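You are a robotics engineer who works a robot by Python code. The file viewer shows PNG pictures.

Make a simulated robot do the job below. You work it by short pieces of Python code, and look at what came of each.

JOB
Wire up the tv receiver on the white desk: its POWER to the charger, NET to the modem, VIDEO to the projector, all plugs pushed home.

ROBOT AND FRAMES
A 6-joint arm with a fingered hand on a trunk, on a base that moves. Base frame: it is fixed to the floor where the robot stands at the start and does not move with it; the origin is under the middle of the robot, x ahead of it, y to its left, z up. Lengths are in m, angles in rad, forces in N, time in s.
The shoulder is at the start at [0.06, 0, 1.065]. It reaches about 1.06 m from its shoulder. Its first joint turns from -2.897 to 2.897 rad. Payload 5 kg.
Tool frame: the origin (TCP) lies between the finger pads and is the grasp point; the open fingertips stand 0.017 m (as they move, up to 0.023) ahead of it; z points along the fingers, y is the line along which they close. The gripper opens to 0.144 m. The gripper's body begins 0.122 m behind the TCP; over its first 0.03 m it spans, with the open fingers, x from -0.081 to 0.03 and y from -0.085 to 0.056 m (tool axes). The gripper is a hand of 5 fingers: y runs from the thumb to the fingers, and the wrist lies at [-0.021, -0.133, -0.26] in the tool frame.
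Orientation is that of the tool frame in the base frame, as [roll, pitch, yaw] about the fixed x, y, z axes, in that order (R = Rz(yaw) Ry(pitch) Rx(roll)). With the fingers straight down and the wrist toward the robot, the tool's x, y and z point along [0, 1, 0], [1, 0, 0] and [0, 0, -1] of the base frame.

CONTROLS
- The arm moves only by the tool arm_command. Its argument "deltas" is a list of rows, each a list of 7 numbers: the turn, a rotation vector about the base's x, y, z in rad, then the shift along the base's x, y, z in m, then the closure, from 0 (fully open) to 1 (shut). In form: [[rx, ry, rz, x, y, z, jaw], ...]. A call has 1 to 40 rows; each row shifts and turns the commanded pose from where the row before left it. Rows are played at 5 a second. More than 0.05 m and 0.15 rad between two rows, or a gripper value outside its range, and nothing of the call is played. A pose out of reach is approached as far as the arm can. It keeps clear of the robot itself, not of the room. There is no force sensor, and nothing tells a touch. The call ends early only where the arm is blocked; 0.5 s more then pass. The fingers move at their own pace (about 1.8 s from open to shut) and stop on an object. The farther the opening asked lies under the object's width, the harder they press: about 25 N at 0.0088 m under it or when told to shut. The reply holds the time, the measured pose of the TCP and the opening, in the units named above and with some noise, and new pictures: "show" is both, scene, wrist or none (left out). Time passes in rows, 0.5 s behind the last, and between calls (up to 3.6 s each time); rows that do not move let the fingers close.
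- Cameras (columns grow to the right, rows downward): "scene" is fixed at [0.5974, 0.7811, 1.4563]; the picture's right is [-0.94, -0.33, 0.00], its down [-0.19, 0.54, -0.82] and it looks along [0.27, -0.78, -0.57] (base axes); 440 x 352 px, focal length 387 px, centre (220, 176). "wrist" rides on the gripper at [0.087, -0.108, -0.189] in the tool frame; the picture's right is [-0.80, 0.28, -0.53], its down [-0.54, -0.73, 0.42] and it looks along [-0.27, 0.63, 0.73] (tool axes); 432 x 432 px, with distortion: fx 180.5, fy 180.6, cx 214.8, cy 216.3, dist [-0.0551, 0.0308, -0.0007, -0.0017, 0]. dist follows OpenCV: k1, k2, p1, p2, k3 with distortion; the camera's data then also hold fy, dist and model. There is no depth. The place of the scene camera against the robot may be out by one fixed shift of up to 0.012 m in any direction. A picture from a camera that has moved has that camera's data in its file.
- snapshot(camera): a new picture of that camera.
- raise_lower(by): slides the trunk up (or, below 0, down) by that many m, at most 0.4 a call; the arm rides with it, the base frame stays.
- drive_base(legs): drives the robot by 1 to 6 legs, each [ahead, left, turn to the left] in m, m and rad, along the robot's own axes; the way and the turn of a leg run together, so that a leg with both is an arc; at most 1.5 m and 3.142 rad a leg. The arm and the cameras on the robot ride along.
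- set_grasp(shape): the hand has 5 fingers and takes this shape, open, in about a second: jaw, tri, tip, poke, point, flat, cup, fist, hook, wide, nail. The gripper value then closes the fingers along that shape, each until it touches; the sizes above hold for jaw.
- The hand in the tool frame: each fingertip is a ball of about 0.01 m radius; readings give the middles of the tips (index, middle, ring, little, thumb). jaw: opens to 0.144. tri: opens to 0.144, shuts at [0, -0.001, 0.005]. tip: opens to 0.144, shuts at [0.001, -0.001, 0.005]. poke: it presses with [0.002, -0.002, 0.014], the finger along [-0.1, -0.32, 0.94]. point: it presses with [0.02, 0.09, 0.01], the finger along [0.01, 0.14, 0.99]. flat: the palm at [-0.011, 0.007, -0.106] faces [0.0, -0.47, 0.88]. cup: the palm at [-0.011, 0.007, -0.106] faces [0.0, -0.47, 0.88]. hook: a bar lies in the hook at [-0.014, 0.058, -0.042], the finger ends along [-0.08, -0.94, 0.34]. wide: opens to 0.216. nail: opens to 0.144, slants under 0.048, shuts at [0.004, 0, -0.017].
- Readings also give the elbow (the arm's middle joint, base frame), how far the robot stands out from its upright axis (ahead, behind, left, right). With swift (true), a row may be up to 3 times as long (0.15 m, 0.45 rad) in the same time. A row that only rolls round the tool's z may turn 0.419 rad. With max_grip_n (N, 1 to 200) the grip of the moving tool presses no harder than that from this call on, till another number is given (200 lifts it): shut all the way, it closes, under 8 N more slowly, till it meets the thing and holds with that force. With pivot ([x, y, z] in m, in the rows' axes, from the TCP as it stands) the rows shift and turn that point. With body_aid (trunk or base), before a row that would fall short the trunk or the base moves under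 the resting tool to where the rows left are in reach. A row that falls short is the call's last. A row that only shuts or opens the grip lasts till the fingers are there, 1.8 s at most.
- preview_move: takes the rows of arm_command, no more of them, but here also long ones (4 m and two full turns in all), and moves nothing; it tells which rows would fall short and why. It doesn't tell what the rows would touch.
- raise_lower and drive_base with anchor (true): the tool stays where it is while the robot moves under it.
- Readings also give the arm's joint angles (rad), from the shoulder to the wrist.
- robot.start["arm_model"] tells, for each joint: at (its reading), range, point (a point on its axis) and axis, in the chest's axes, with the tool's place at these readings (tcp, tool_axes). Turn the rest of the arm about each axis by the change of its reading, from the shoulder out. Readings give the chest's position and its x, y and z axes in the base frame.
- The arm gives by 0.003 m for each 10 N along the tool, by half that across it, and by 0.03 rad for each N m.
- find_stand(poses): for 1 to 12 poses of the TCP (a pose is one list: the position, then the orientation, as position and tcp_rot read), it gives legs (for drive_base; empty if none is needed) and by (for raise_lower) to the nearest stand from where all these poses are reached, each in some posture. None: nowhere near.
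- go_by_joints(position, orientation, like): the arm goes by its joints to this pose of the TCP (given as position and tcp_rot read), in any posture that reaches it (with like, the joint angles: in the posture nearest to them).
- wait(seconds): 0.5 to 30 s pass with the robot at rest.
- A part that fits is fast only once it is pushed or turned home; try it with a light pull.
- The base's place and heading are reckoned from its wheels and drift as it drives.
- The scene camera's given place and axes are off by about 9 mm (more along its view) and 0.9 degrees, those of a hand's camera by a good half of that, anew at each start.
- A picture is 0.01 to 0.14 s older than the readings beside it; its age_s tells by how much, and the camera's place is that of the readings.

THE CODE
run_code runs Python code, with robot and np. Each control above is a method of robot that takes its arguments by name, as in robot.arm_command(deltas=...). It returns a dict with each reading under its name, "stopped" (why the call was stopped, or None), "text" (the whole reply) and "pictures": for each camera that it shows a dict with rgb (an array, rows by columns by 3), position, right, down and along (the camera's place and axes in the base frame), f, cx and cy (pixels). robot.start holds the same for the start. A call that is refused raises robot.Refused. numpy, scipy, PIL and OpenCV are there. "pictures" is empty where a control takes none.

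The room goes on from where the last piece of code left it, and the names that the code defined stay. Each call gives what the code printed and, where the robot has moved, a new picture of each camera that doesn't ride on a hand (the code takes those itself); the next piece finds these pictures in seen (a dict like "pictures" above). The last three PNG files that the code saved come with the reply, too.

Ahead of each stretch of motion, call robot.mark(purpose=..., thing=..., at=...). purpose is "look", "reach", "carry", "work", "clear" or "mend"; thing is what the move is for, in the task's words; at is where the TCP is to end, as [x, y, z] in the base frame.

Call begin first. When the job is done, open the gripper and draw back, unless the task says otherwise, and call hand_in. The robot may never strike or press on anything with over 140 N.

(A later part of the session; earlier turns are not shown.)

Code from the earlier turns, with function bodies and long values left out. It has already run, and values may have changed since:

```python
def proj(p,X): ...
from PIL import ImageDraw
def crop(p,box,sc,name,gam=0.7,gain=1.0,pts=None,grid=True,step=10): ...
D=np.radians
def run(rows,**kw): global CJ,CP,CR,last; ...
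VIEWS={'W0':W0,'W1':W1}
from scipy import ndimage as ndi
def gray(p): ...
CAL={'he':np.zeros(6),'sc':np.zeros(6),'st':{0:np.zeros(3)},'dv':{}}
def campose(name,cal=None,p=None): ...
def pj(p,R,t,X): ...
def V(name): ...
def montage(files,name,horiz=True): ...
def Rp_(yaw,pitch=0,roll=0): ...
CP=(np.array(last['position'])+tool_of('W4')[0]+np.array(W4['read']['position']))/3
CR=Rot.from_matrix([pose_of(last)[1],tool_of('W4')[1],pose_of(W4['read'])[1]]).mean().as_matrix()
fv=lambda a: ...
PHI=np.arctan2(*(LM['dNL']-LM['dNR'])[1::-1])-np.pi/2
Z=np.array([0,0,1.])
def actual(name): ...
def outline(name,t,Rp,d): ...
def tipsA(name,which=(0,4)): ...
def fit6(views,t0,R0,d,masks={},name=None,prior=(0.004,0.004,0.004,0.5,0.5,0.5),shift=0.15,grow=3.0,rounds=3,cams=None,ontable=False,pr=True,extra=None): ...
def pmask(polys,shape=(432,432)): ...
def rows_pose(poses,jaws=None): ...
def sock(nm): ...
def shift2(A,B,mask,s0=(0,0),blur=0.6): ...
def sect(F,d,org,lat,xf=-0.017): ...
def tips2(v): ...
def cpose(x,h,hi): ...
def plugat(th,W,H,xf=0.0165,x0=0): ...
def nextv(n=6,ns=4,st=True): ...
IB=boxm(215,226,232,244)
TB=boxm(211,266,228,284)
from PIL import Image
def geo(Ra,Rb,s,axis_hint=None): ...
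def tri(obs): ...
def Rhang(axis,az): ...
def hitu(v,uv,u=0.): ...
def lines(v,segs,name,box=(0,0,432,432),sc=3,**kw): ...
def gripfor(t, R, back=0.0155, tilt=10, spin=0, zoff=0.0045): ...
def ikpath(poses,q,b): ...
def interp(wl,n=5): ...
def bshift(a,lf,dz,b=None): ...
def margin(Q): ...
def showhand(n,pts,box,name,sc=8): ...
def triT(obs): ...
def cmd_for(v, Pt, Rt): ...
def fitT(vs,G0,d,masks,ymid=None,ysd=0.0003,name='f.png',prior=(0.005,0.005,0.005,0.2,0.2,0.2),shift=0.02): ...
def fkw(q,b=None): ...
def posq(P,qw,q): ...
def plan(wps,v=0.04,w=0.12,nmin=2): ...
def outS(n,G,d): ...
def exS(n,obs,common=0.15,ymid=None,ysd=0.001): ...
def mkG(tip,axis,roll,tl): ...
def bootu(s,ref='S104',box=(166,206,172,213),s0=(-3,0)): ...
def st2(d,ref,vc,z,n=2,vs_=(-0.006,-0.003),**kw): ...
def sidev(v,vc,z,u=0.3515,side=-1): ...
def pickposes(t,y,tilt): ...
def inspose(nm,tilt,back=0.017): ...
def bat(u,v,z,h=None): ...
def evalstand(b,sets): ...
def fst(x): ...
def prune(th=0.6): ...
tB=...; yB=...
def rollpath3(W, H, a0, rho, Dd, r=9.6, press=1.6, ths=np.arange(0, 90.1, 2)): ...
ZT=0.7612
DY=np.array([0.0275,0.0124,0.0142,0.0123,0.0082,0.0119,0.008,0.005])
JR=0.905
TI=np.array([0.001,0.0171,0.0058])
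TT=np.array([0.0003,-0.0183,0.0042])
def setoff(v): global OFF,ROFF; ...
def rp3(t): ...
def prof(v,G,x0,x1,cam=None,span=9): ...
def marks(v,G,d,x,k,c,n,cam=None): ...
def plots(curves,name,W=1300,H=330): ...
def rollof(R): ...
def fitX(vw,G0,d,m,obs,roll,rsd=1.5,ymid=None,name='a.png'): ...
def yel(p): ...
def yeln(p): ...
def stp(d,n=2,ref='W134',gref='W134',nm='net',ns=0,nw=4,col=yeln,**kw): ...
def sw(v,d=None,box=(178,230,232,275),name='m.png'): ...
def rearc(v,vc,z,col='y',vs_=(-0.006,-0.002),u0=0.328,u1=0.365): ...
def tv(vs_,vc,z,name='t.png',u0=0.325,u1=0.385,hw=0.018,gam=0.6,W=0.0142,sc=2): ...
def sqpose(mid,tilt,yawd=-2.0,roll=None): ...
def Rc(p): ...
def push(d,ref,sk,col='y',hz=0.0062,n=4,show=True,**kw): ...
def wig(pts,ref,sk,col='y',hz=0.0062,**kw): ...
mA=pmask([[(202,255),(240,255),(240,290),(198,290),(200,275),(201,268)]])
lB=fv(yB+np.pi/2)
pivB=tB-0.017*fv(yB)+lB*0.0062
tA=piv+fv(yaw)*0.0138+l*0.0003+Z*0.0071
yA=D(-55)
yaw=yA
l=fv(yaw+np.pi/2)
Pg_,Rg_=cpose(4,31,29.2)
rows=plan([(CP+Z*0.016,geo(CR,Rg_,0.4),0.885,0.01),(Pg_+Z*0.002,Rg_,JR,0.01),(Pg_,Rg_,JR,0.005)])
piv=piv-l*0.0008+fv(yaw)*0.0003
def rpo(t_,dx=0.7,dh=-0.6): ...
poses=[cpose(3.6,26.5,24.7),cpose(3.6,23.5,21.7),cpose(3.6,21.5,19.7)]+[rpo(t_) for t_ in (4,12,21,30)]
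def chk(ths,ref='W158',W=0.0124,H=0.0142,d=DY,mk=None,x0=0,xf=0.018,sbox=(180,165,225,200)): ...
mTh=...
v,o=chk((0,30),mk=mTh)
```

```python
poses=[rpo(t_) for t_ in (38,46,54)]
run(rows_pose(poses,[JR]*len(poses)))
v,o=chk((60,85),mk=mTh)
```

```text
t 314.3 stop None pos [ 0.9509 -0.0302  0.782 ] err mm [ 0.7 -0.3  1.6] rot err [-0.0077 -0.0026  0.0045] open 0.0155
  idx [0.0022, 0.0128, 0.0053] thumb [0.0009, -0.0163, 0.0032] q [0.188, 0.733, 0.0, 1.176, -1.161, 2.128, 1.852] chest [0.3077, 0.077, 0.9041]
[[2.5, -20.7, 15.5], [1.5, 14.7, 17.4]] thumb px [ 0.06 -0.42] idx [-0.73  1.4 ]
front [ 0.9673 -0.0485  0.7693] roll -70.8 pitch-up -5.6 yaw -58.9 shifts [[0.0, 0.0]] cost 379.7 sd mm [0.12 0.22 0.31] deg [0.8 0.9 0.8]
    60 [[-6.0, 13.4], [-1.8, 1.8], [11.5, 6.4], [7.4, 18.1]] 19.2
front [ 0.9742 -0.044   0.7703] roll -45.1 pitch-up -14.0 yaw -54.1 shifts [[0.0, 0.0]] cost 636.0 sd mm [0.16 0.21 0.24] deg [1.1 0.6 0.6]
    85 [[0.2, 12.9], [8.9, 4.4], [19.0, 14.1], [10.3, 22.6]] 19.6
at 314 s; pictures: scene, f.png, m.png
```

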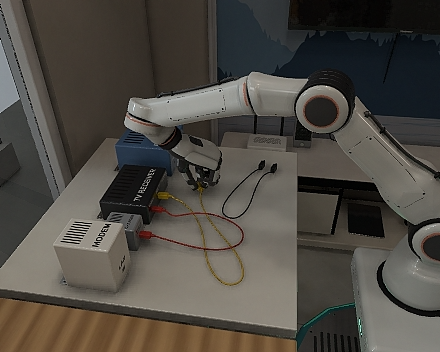

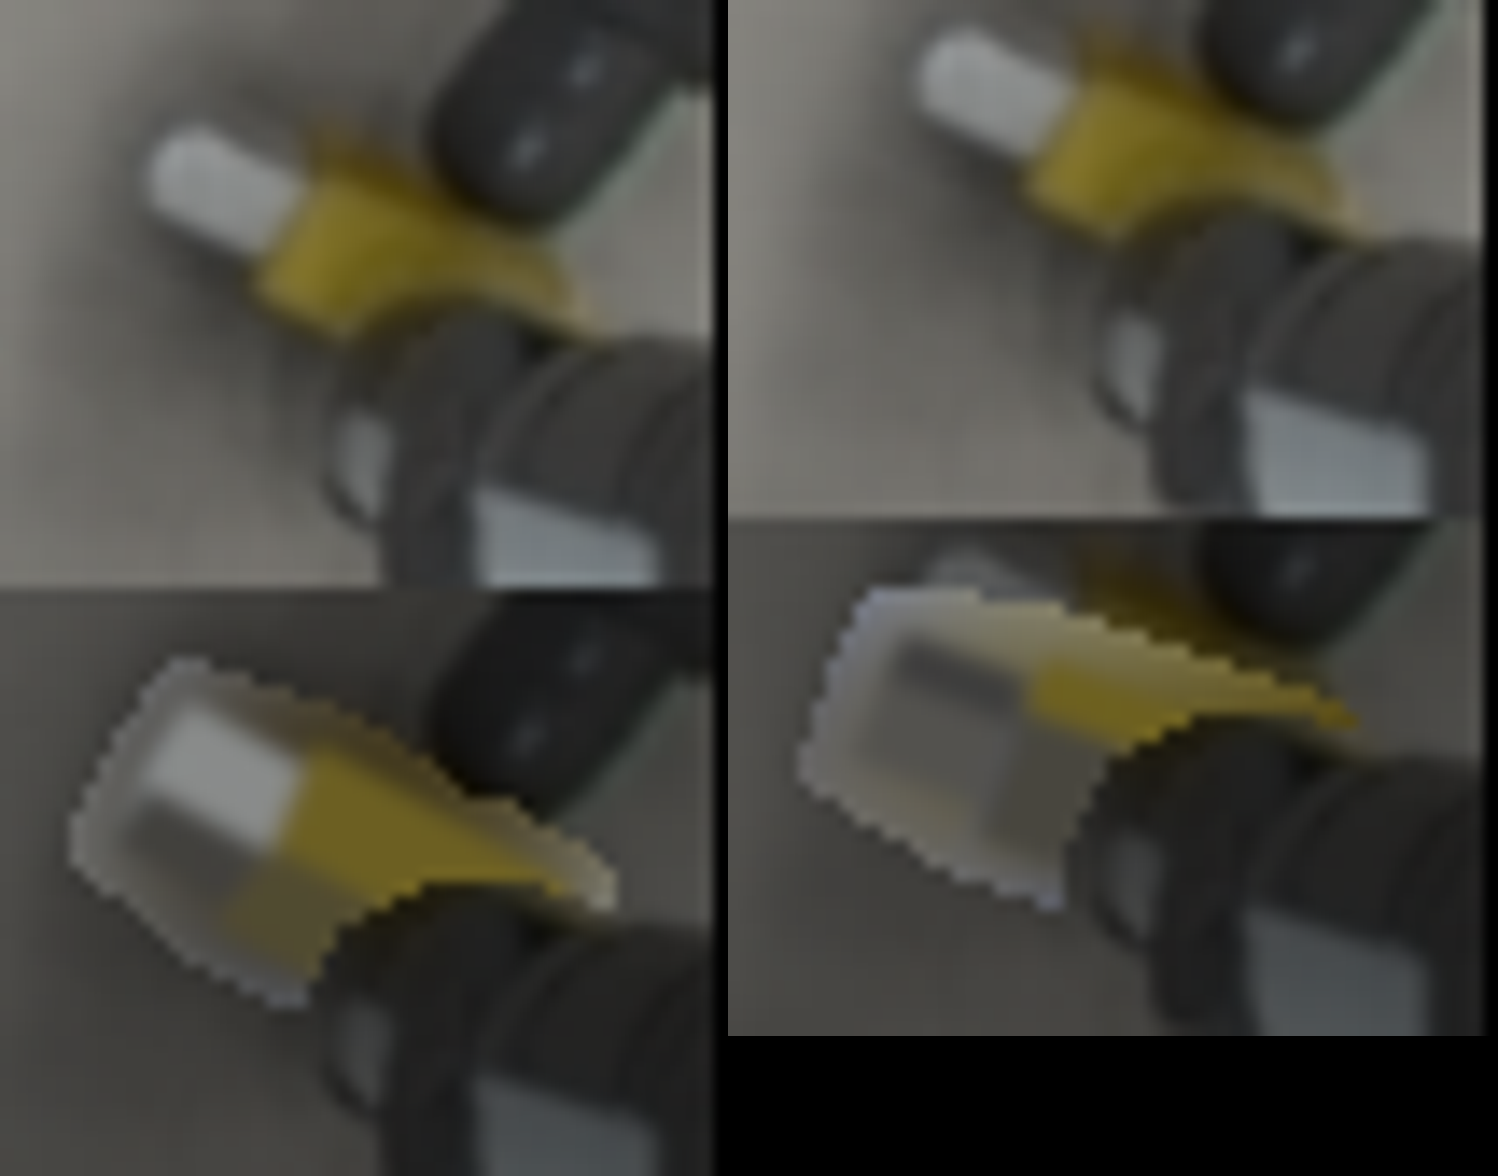

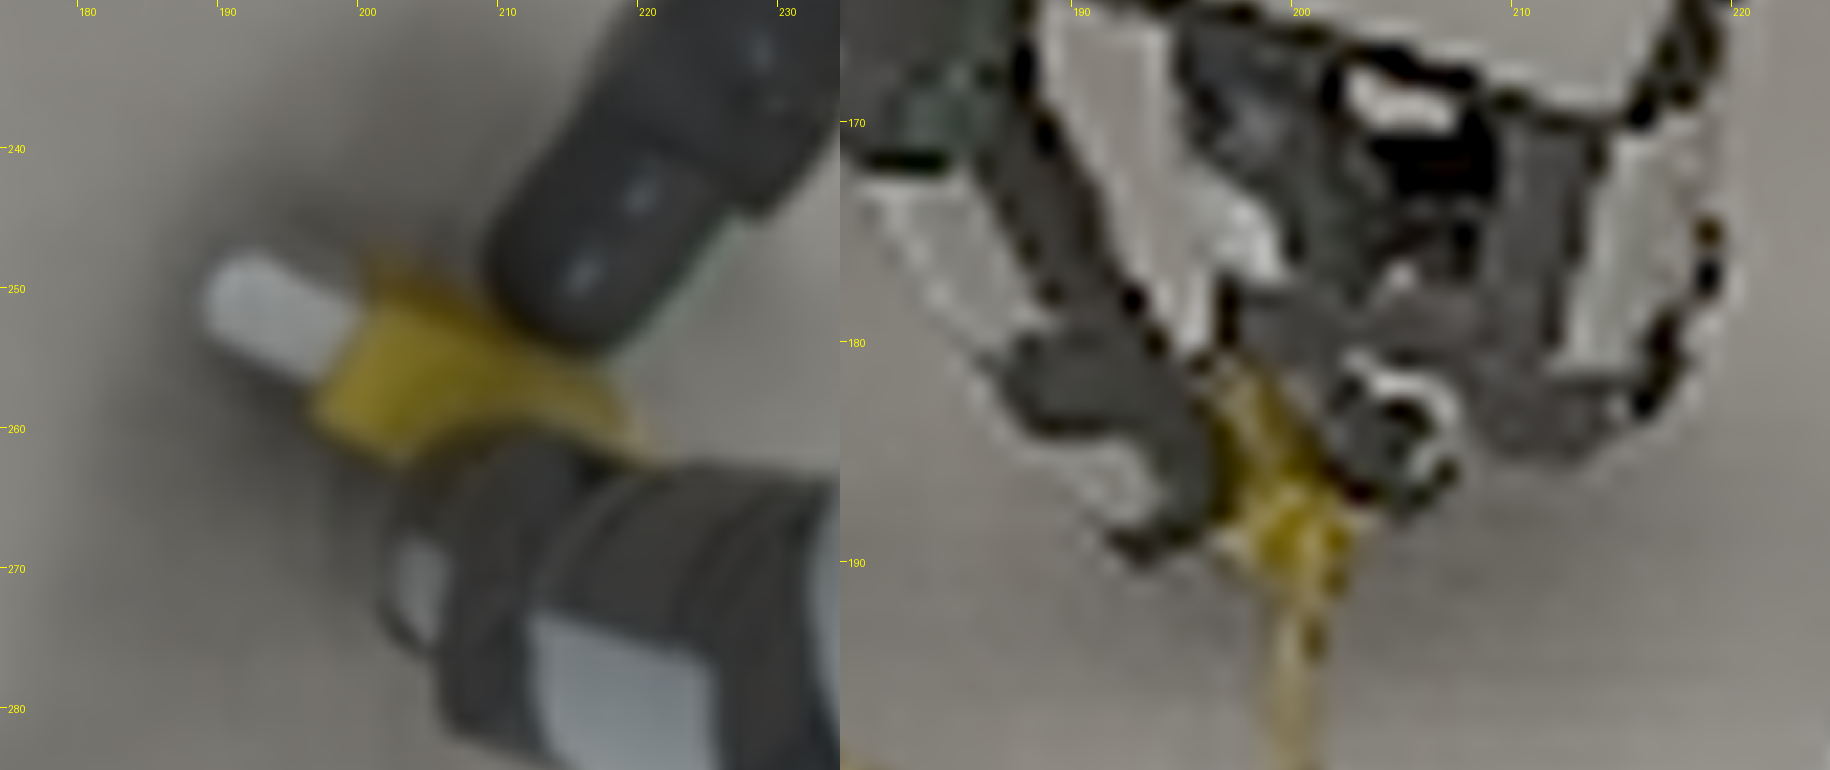

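```python
mTh2=pmask([[(200,270),(203,263),(209,259.5),(216,260),(222,262),(240,262),(240,290),(200,290)],[(207,238),(240,238),(240,247),(218,255.5),(212,255),(207,249)]])
t0_,R0_=plugat(45,0.0124,0.0142,xf=0.019,x0=-0.002)
o=fit6(['W160'],t0_,R0_,DY,masks={'W160':mTh2},name='f.png',ontable=True,shift=0.02,prior=(0.005,0.005,0.005,0.3,0.03,0.1))
print(sect(o,DY,piv,l,xf=-0.018).tolist(),((o[0]-piv)@fv(yaw)*1000).round(1))
for w in ('W159','W160'): print(w,((tipsA(w)-piv)@np.c_[fv(yaw),l,Z]*1000).round(1).tolist())
```

```text
front [ 0.9647 -0.0518  0.7711] roll -42.7 pitch-up 1.1 yaw -55.9 shifts [[-0.0, -0.0]] cost 200.9 sd mm [0.3  0.21 0.38] deg [1.4 1.4 0.6]
[[-11.5, 8.5], [-2.4, 0.1], [7.2, 10.5], [-1.9, 19.0]] 20.5
W159 [[0.6, -24.6, 19.3], [-0.2, 13.5, 20.2]]
W160 [[3.6, -16.4, 16.2], [2.0, 12.7, 18.4]]
at 314 s; pictures: f.png
```

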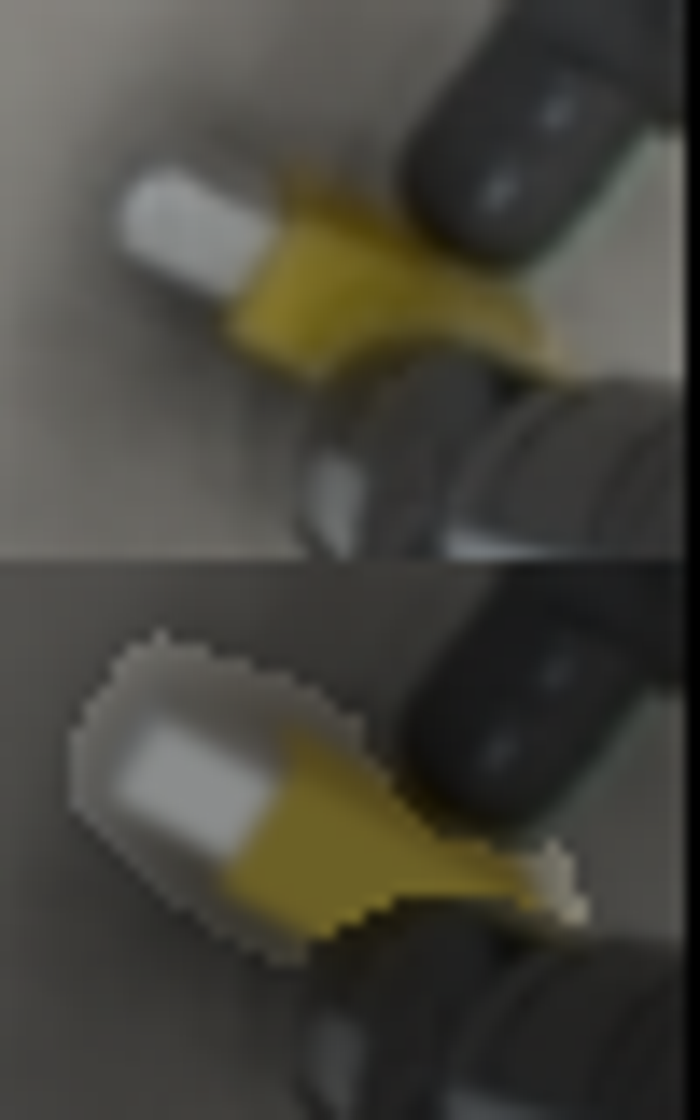

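```python
poses=[cpose(15.6,15.4,14.2),cpose(16.0,13.9,13.3),cpose(16.6,12.6,12.5),cpose(17.4,12.2,12.3)]
run(rows_pose(poses,[0.88]*4),max_grip_n=8)
v,o=chk((45,88),mk=mTh,x0=-0.003,xf=0.02)
print(((tipsA(v)-piv)@np.c_[fv(yaw),l,Z]*1000).round(1).tolist())
```

```text
t 315.6 stop None pos [ 0.9523 -0.0287  0.7792] err mm [ 0.4 -0.   2.7] rot err [-0.0027  0.0006 -0.0033] open 0.0174
  idx [0.0004, 0.0157, 0.005] thumb [0.0004, -0.0175, 0.0019] q [0.176, 0.789, 0.0, 1.108, -1.243, 2.231, 1.785] chest [0.3075, 0.0769, 0.904]
[[0.7, -18.0, 12.2], [-0.1, 17.5, 12.2]] thumb px [-0.18  1.23] idx [-0.08  0.03]
front [ 0.964  -0.0492  0.7706] roll -46.6 pitch-up -0.6 yaw -57.0 shifts [[-0.0, 0.0]] cost 84.1 sd mm [0.26 0.16 0.41] deg [1.6 1.3 0.8]
    45 [[-10.3, 9.2], [-1.7, 0.2], [8.6, 9.9], [0.1, 18.9]] 17.9
front [ 0.9633 -0.0494  0.7687] roll -97.7 pitch-up 0.9 yaw -53.2 shifts [[-0.0, 0.0]] cost 91.6 sd mm [0.4  0.52 0.42] deg [1.9 1.  1.7]
    88 [[-9.1, 14.3], [-10.7, 2.0], [3.3, 0.1], [5.0, 12.3]] 17.8
[[0.0, -16.5, 12.8], [-0.2, 16.8, 14.5]]
at 316 s; pictures: scene, f.png, m.png
```

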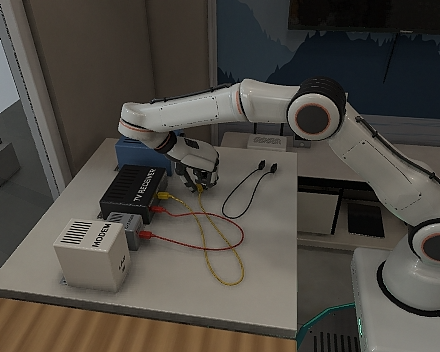

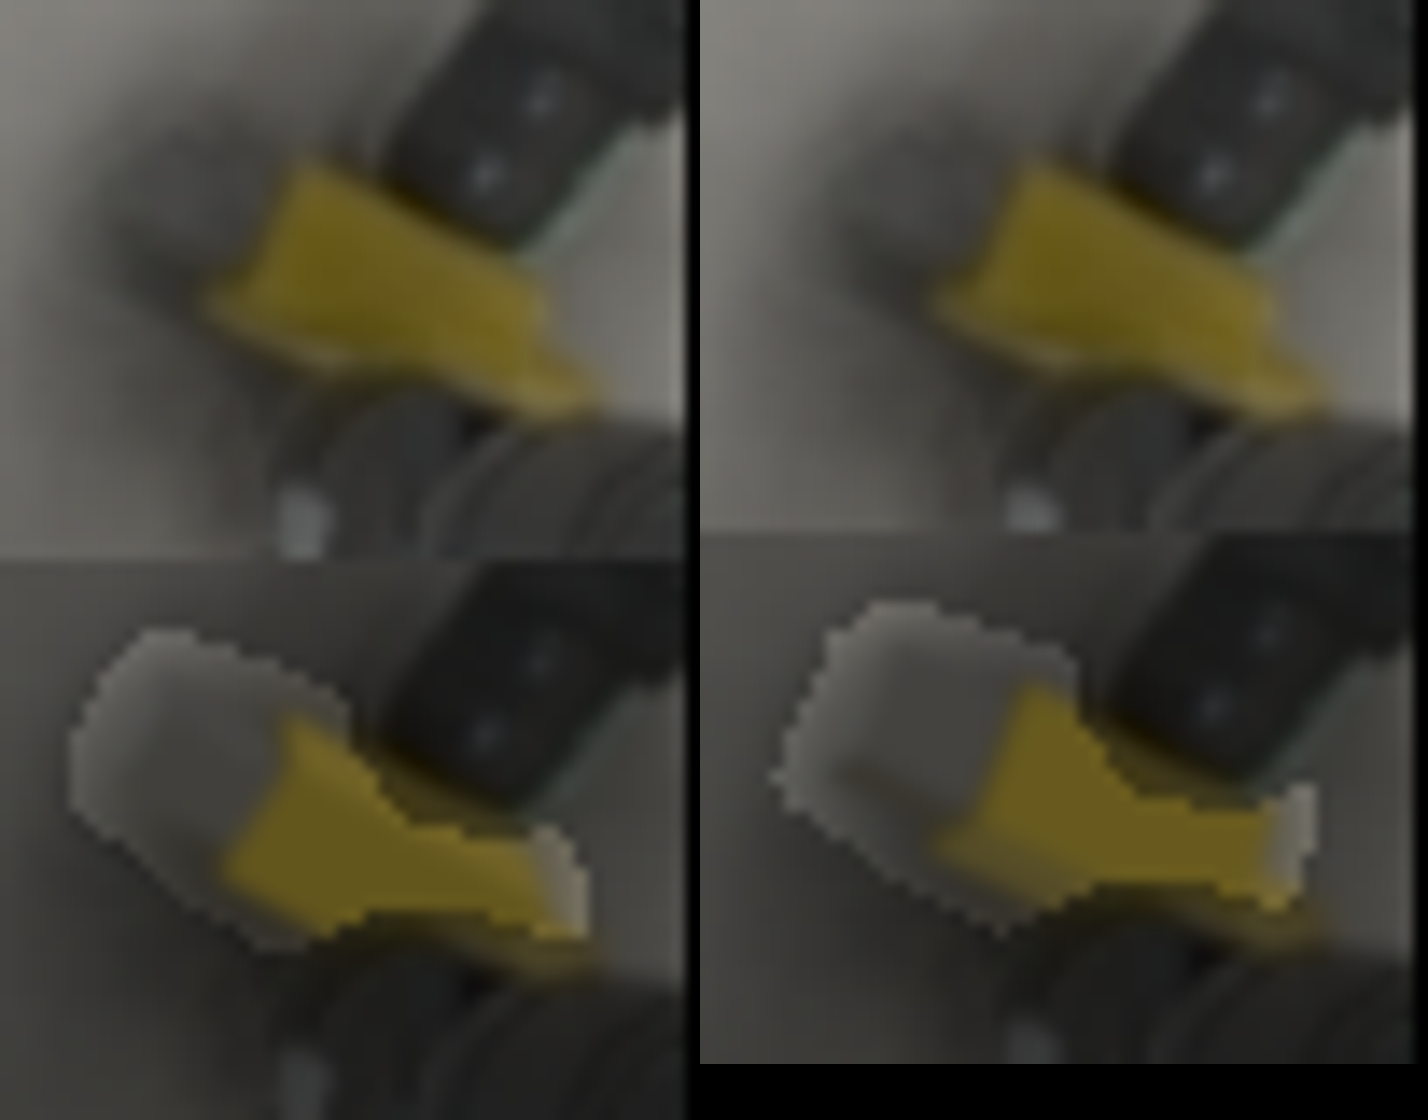

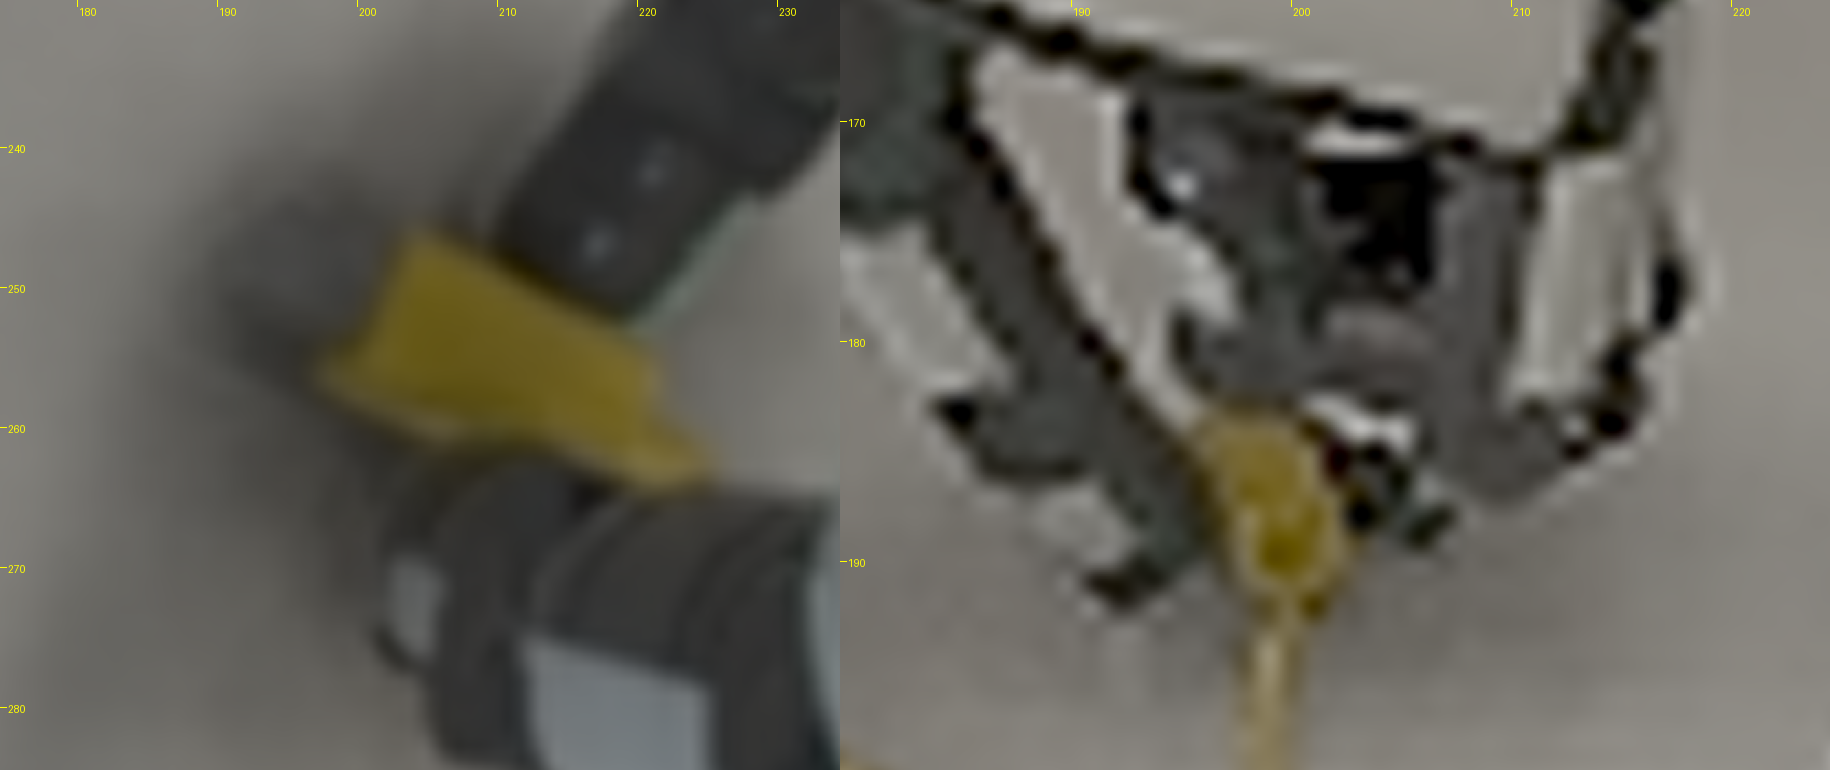

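```python
TILT=D(16)
poses=[cpose(16.8,13.4,13.4)]
TILT=D(5);p5=cpose(17,13.2,13.2);TILT=D(10);p10=cpose(16.6,13.8,13.8);TILT=D(16);p16=cpose(16.4,13.6,13.6)
robot.mark(purpose='reach',thing='pinch the yellow plug for the modem',at=list(p16[0]))
run(rows_pose([p5,p10,p16],[0.85]*3))
mTh3=pmask([[(200,272),(203,266),(209,263),(216,263),(222,265),(240,265),(240,290),(200,290)],[(208,236),(240,236),(240,243),(219,251),(212,250),(208,245)]])
v,o=chk((0,90),mk=mTh3,x0=-0.009,xf=0.018)
print(((tipsA(v)-piv)@np.c_[fv(yaw),l,Z]*1000).round(1).tolist())
```

```text
t 316.9 stop None pos [ 0.9515 -0.0281  0.7779] err mm [0.9 0.5 0.4] rot err [-0.0001 -0.0049  0.0005] open 0.0238
  idx [0.0008, 0.0156, 0.0031] thumb [0.0012, -0.0191, 0.004] q [0.117, 0.7, 0.0, 1.288, -1.22, 2.025, 2.1] chest [0.3078, 0.0771, 0.9041]
[[2.3, -20.1, 13.5], [1.3, 15.3, 13.7]] thumb px [-0.38  2.75] idx [ 0.07 -0.15]
front [ 0.9566 -0.0529  0.7739] roll 15.3 pitch-up 9.2 yaw -60.5 shifts [[0.0, 0.0]] cost 609.8 sd mm [0.2  0.24 0.31] deg [1.3 1.1 0.9]
    0 [[-12.2, 1.5], [-0.2, 4.7], [-3.8, 18.2], [-15.7, 15.0]] 16.8
front [ 0.9652 -0.0499  0.769 ] roll -83.9 pitch-up 1.9 yaw -53.8 shifts [[-0.0, 0.0]] cost 551.0 sd mm [0.15 0.38 0.29] deg [1.6 0.7 1.2]
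    90 [[-9.1, 12.6], [-7.7, 0.3], [6.4, 1.8], [5.0, 14.1]] 19.2
[[1.4, -18.6, 15.9], [2.1, 16.1, 14.1]]
at 317 s; pictures: scene, f.png, m.png
```

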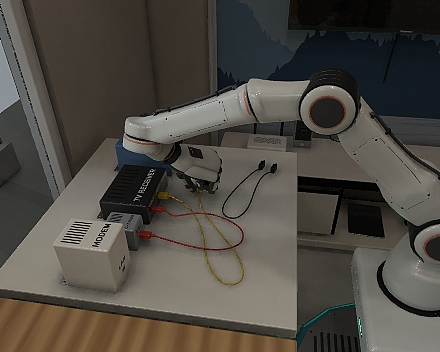

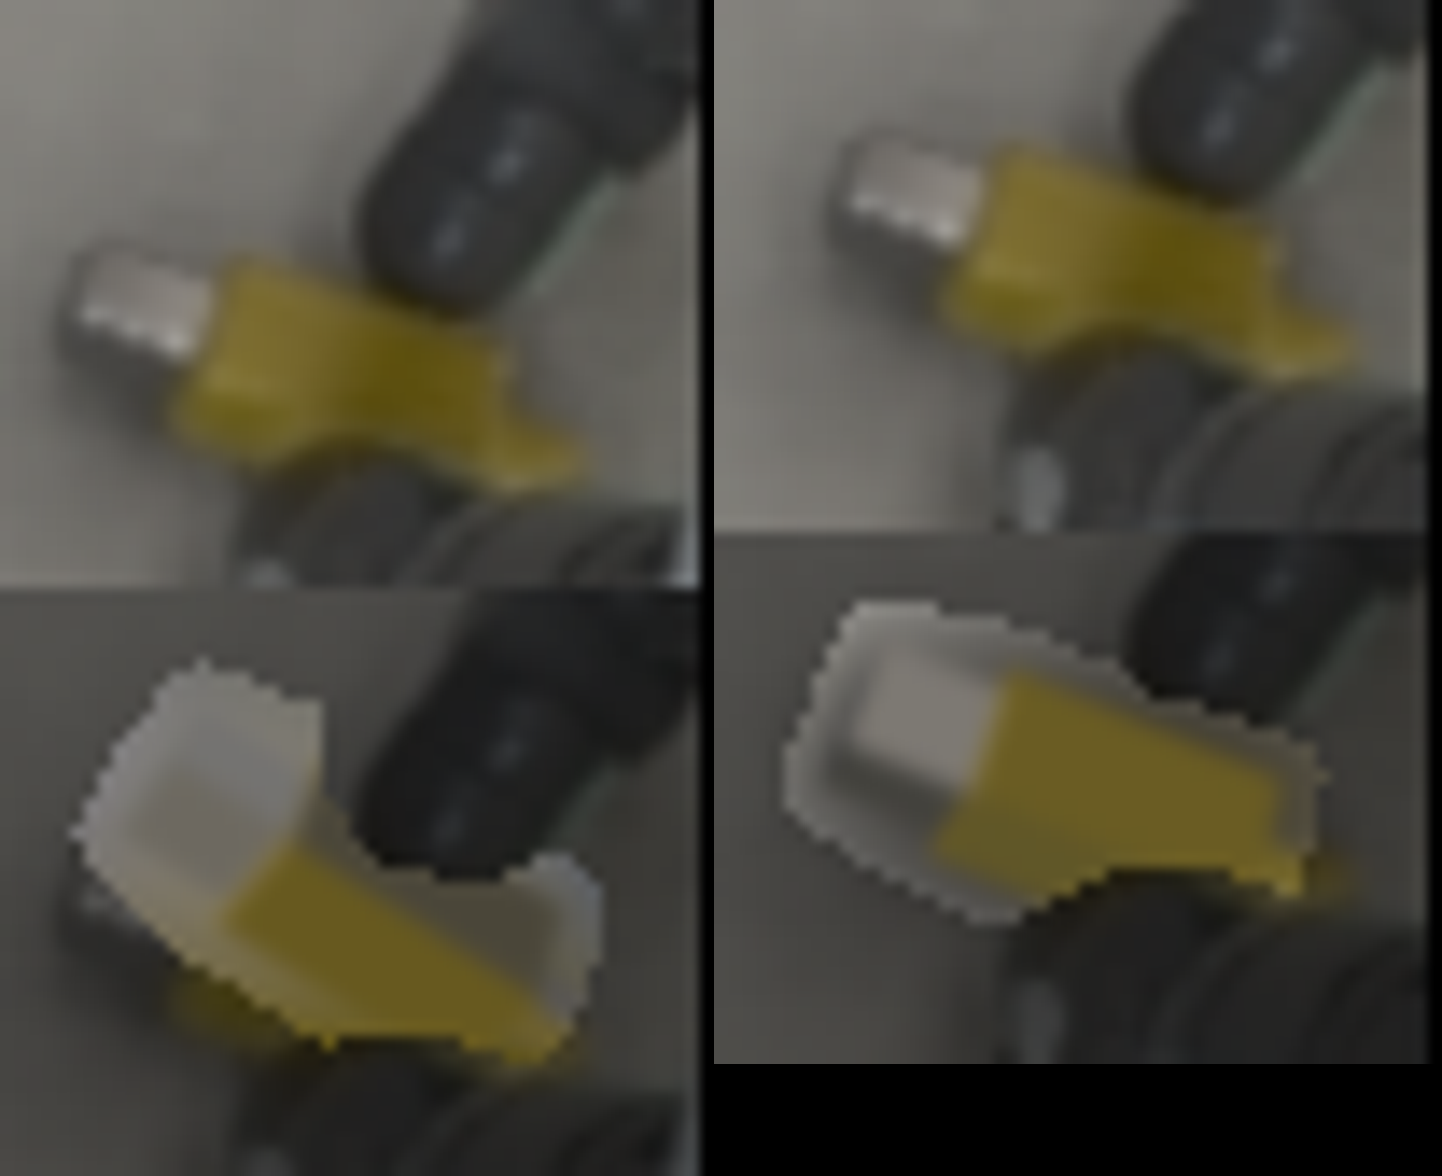

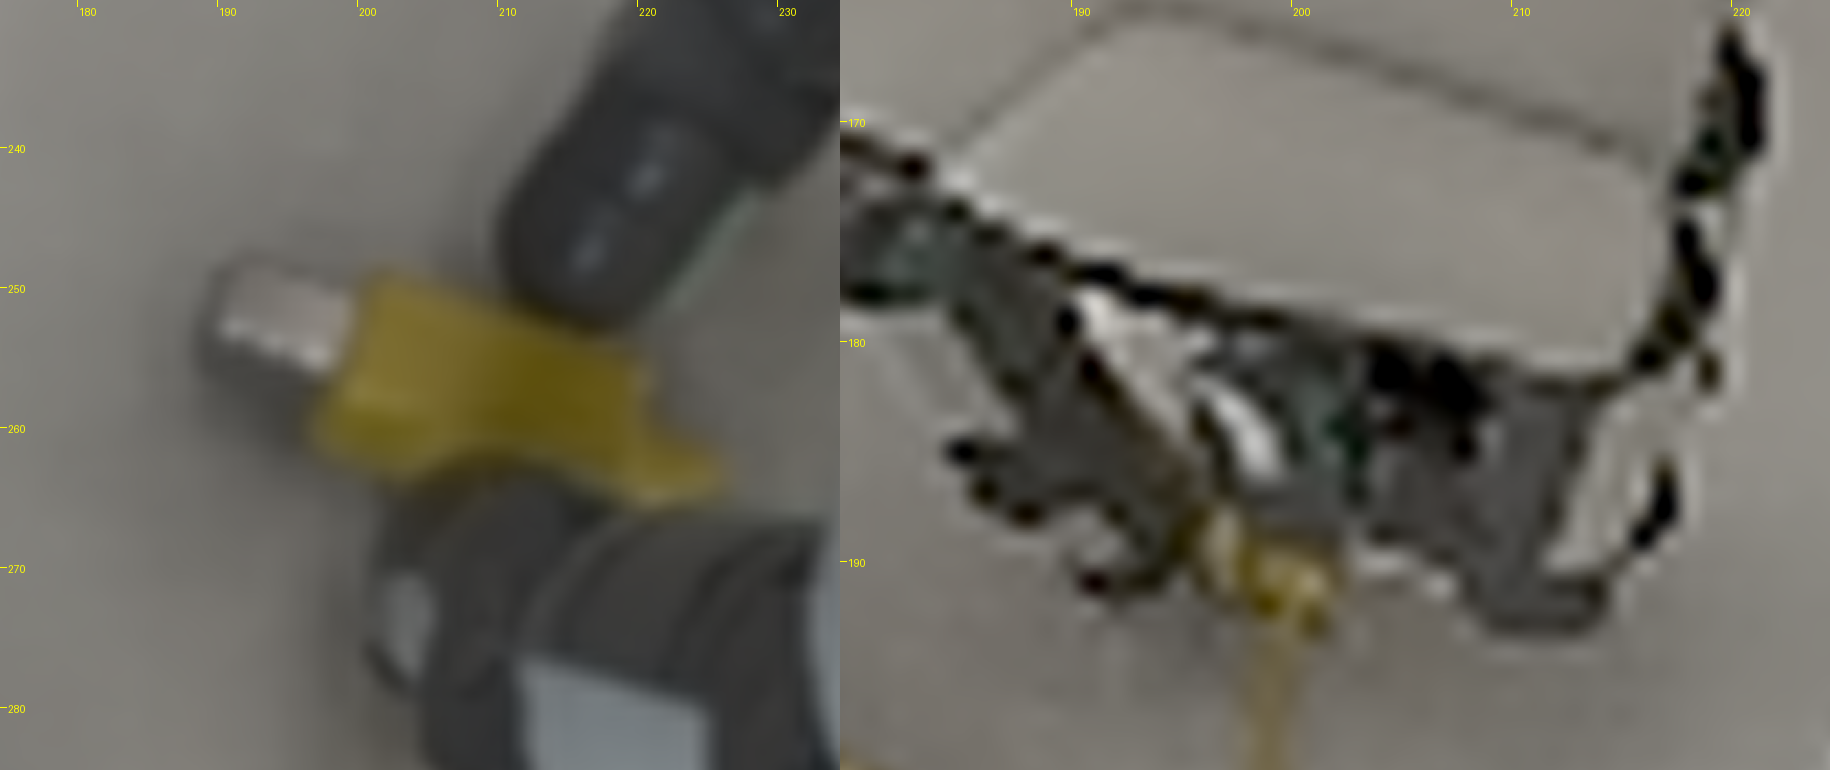

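```python
r=robot.snapshot(camera='wrist');print({k:r[k] for k in r if k in('fingertips','opening','position','clock')})
mTh4=pmask([[(200,272),(203,265),(208,261),(214,261),(219,264.5),(222,266),(240,266),(240,290),(200,290)],[(208,236),(240,236),(240,245),(219,253),(213,252.5),(208,248)]])
fs=[]
for th0,z0 in ((0,0.0071),(90,0.0062)):
    t0_=piv+fv(yaw)*0.019-l*0.001+Z*z0;R0_=Rp_(yaw,0,-D(th0))
    o=fit6(['W162'],t0_,R0_,DY,masks={'W162':mTh4},name='f%d.png'%th0,ontable=True,shift=0.02,prior=(0.005,0.005,0.005,0.02,0.02,0.1));fs.append('f%d.png'%th0)
    print('   ',th0,sect(o,DY,piv,l).tolist(),((o[0]-piv)@fv(yaw)*1000).round(1))
montage(fs,'f.png')
def rect_(w,t,Rr,name,hw=0.016):
    # view straightened: across = perpendicular to the view ray and the plug axis
    C=campose(w)[1];x=Rr[:,0];d=t-C;d/=np.linalg.norm(d);y=np.cross(x,d);y/=np.linalg.norm(y)
    a,b=np.meshgrid(np.arange(0.018,-0.036,-0.0001),np.arange(-hw,hw,0.0001));P=t+a.reshape(-1,1)*x+b.reshape(-1,1)*y;p=pj(VIEWS[w],*campose(w),P);I=np.array(VIEWS[w]['rgb'],float)
    im=np.stack([ndi.map_coordinates(I[...,c],[p[:,1],p[:,0]],order=3).reshape(a.shape) for c in range(3)],2);im=(np.clip(im/200,0,1)**0.7*255).astype(np.uint8)
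    im=Image.fromarray(im);dr=ImageDraw.Draw(im)
    for k in range(0,im.height,20): dr.line([0,k,8 if k%100 else 20,k],fill=(0,255,0));dr.line([200,k,204,k],fill=(0,255,0))
    dr.text((30,4),w+' view %.0f deg'%np.degrees(np.arccos(abs((d-x*(d@x))[2])/np.linalg.norm(d-x*(d@x)))),fill=(255,255,255));im.save(name)
rect_('W162',o[0],o[1],'a.png');rect_('W155',np.array([0.9574,-0.0573,0.7683]),Rp_(D(-51)),'b.png');rect_('W157',np.array([0.9611,-0.0509,0.7694]),Rp_(D(-55)),'c.png');montage(['a.png','b.png','c.png'],'r1.png')
rect_('W158',np.array([0.9604,-0.0521,0.7683]),Rp_(D(-54.6)),'a.png');rect_('W161',np.array([0.9633,-0.0494,0.7687]),Rp_(D(-53.2)),'b.png');rect_('W153',sock('net'),Rp_(PHI),'c.png');montage(['a.png','b.png','c.png'],'r2.png');montage(['r1.png','r2.png'],'m.png',False)
```

```text
{}
front [ 0.9657 -0.0494  0.7685] roll -2.4 pitch-up -0.2 yaw -50.9 shifts [[0.0, 0.0]] cost 334.5 sd mm [0.12 0.2  0.29] deg [0.9 0.8 0.6]
    0 [[-7.9, 0.6], [4.4, 0.0], [5.0, 14.2], [-7.3, 14.7]] 19.1
front [ 0.9645 -0.0503  0.7683] roll -89.0 pitch-up 1.8 yaw -55.0 shifts [[-0.0, 0.0]] cost 389.0 sd mm [0.14 0.33 0.26] deg [0.9 0.6 1. ]
    90 [[-8.9, 12.6], [-8.7, 0.2], [5.5, 0.5], [5.3, 12.9]] 19.2
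at 317 s; pictures: f.png, m.png
```

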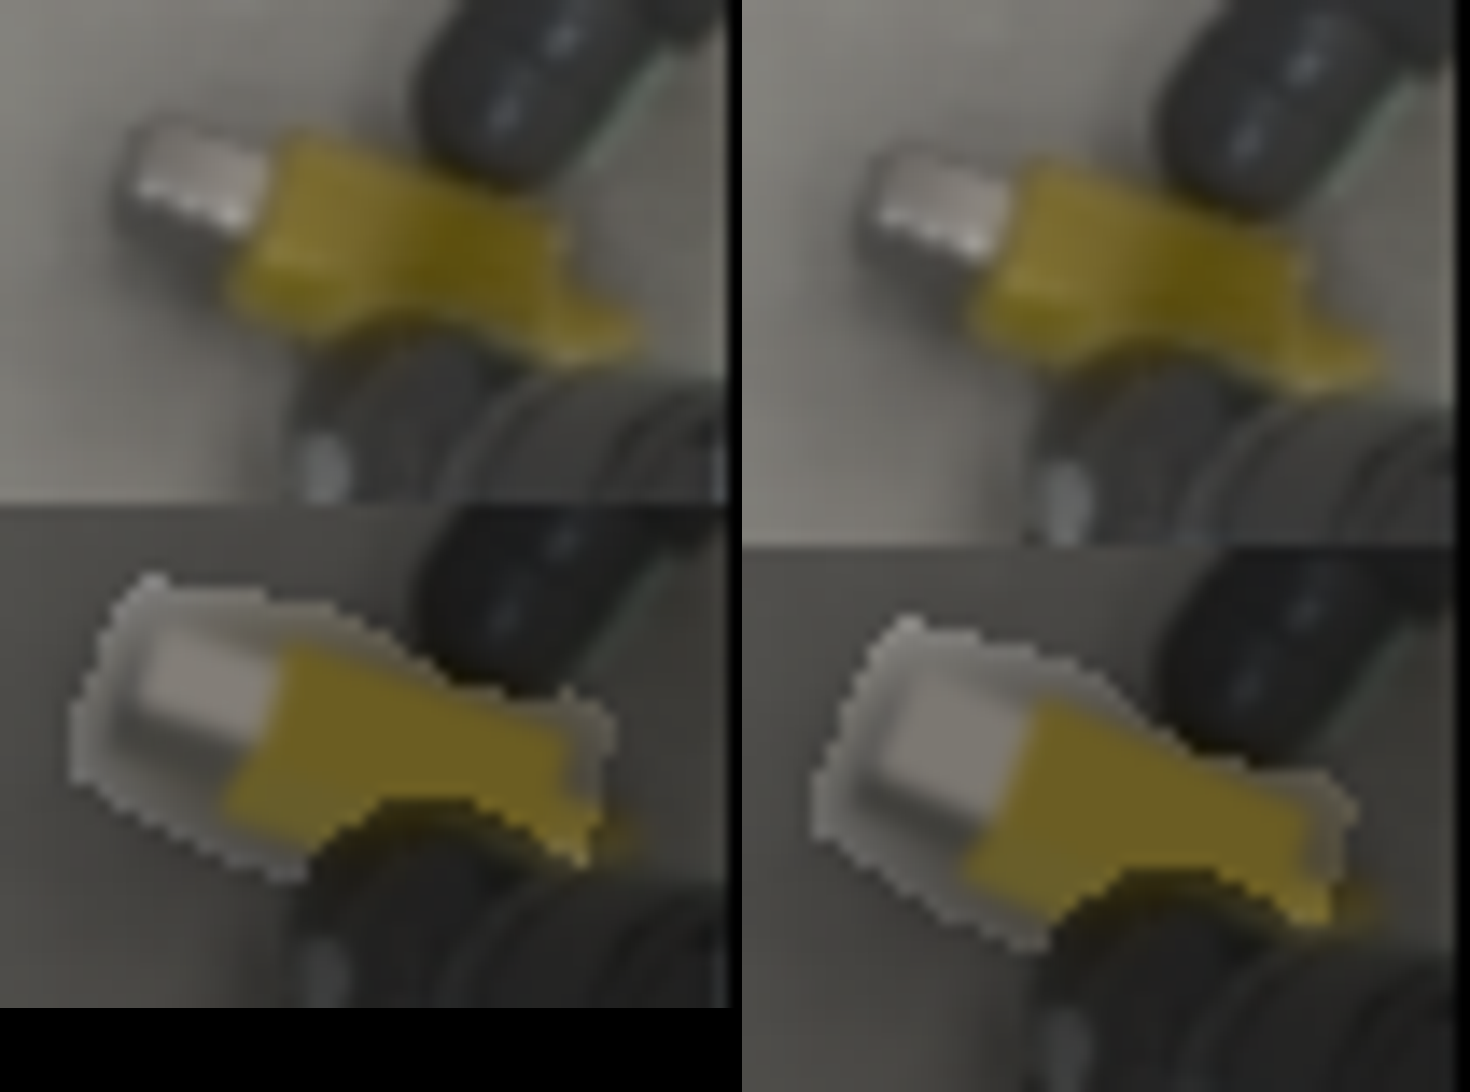

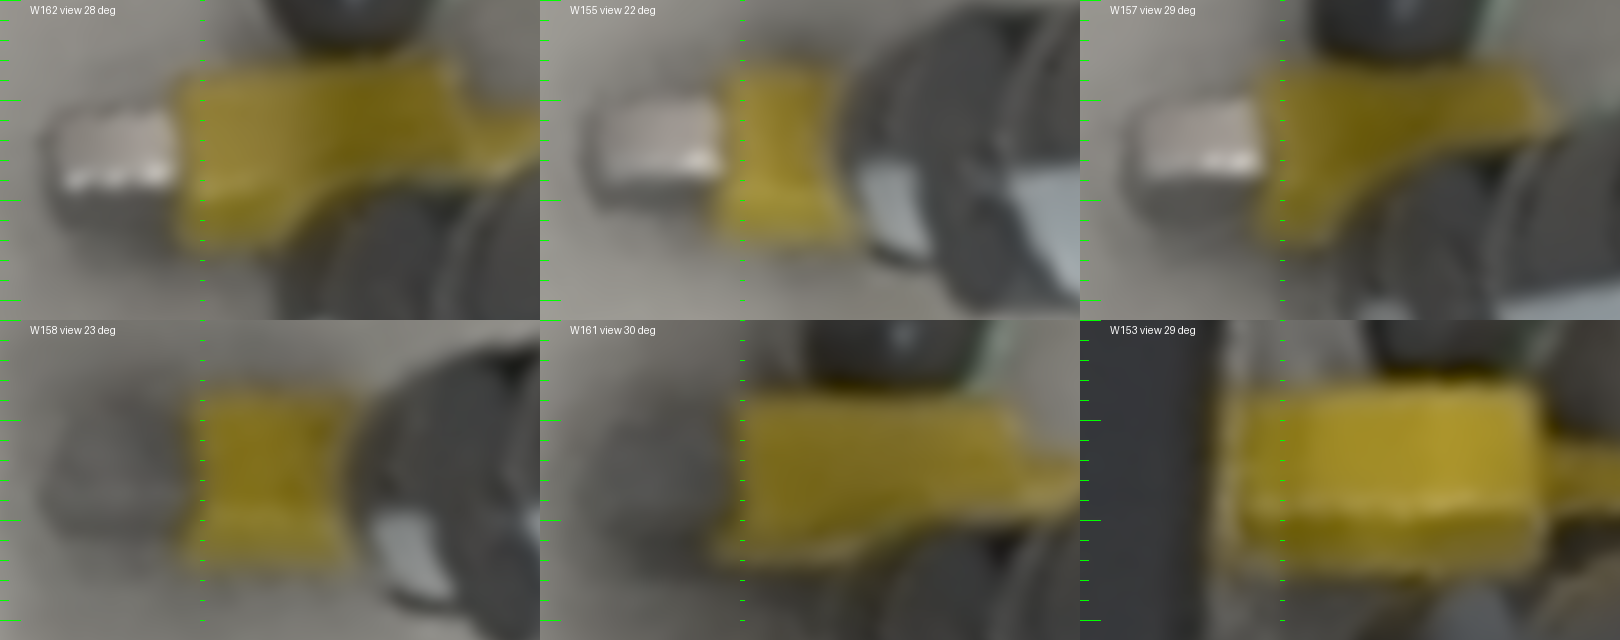

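```python
t0_=piv+fv(yaw)*0.019-l*0.001+Z*0.0071
o=fit6(['W162'],t0_,Rp_(yaw),DY,masks={'W162':mTh4},ontable=True,shift=0.02,prior=(0.005,0.005,0.005,0.003,0.003,0.1))
tA=o[0];yA=np.arctan2(o[1][1,0],o[1][0,0]);yA=(yA+D(-53))/2
yaw=yA;l=fv(yaw+np.pi/2);TILT=D(15);piv=tA-0.018*fv(yaw)+l*0.0062;piv[2]=ZT
JR=0.83;TI=np.array([0.0008,0.0226,0.0063]);TT=np.array([0.0,-0.0238,0.0048])
Pg_,Rg_=cpose(3.6,31,31)
robot.mark(purpose='mend',thing='yellow plug fell back to standing: set the thumb on it again',at=list(Pg_))
rows=plan([(CP+Z*0.014,CR,JR,0.01),(Pg_+Z*0.002,Rg_,JR,0.01),(Pg_,Rg_,JR,0.005)])
for r_ in rows: r_[6]=JR
run(rows)
v=nextv(12,8);CAL['dv'][v]=CAL['dv']['W155'].copy();setoff(v);print(tips2(v),((tipsA(v)-piv)@np.c_[fv(yaw),l,Z]*1000).round(1).tolist())
o=fit6([v],tA,Rp_(yA),DY,masks={v:pmask([[(202,259),(240,259),(240,295),(197,295),(199,279),(200,272)]])},name='f.png',ontable=True,shift=0.02,prior=(0.003,0.003,0.003,0.005,0.005,0.05))
print(sect(o,DY,piv,l,xf=-0.018).tolist(),((o[0]-piv)@fv(yaw)*1000).round(1),'thumb',shift2(gray(VIEWS['W130']),gray(VIEWS[v]),TB,s0=(-1,3))[0])
crop(VIEWS[v],(175,235,235,290),14,'a.png',pts=outline(v,o[0],o[1],DY)[::2]);crop(VIEWS['S'+v[1:]],(180,165,225,200),22,'b.png');montage(['a.png','b.png'],'m.png')
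```

```text
front [ 0.9657 -0.0493  0.7683] roll -0.1 pitch-up -0.0 yaw -50.4 shifts [[0.0, -0.0]] cost 335.4 sd mm [0.11 0.19 0.2 ] deg [0.2 0.2 0.5]
t 318.3 stop None pos [ 0.9414 -0.0372  0.7956] err mm [0.6 0.8 0. ] rot err [-0.0005 -0.0029 -0.0039] open 0.0233
  idx [0.0006, 0.0233, 0.0062] thumb [0.0003, -0.0225, 0.0036] q [0.133, 0.623, 0.0, 1.358, -1.208, 1.976, 2.061] chest [0.3078, 0.077, 0.9041]
OFF [ 1.2 -5.5  2.1] [-0.0007 -0.0049 -0.0105]
[[1.4, -42.9, 31.0], [0.4, 3.5, 31.3]] [[1.2, -43.6, 31.1], [0.4, 2.2, 32.6]]
front [ 0.9658 -0.0488  0.7683] roll -0.2 pitch-up -0.0 yaw -48.7 shifts [[0.0, 0.0]] cost 99.9 sd mm [0.13 0.32 0.21] deg [0.3 0.3 1. ]
[[-13.0, 0.0], [-0.6, -0.0], [-0.6, 14.2], [-13.0, 14.2]] 17.7 thumb [-0.64  4.36]
at 318 s; pictures: scene, f.png, m.png
```

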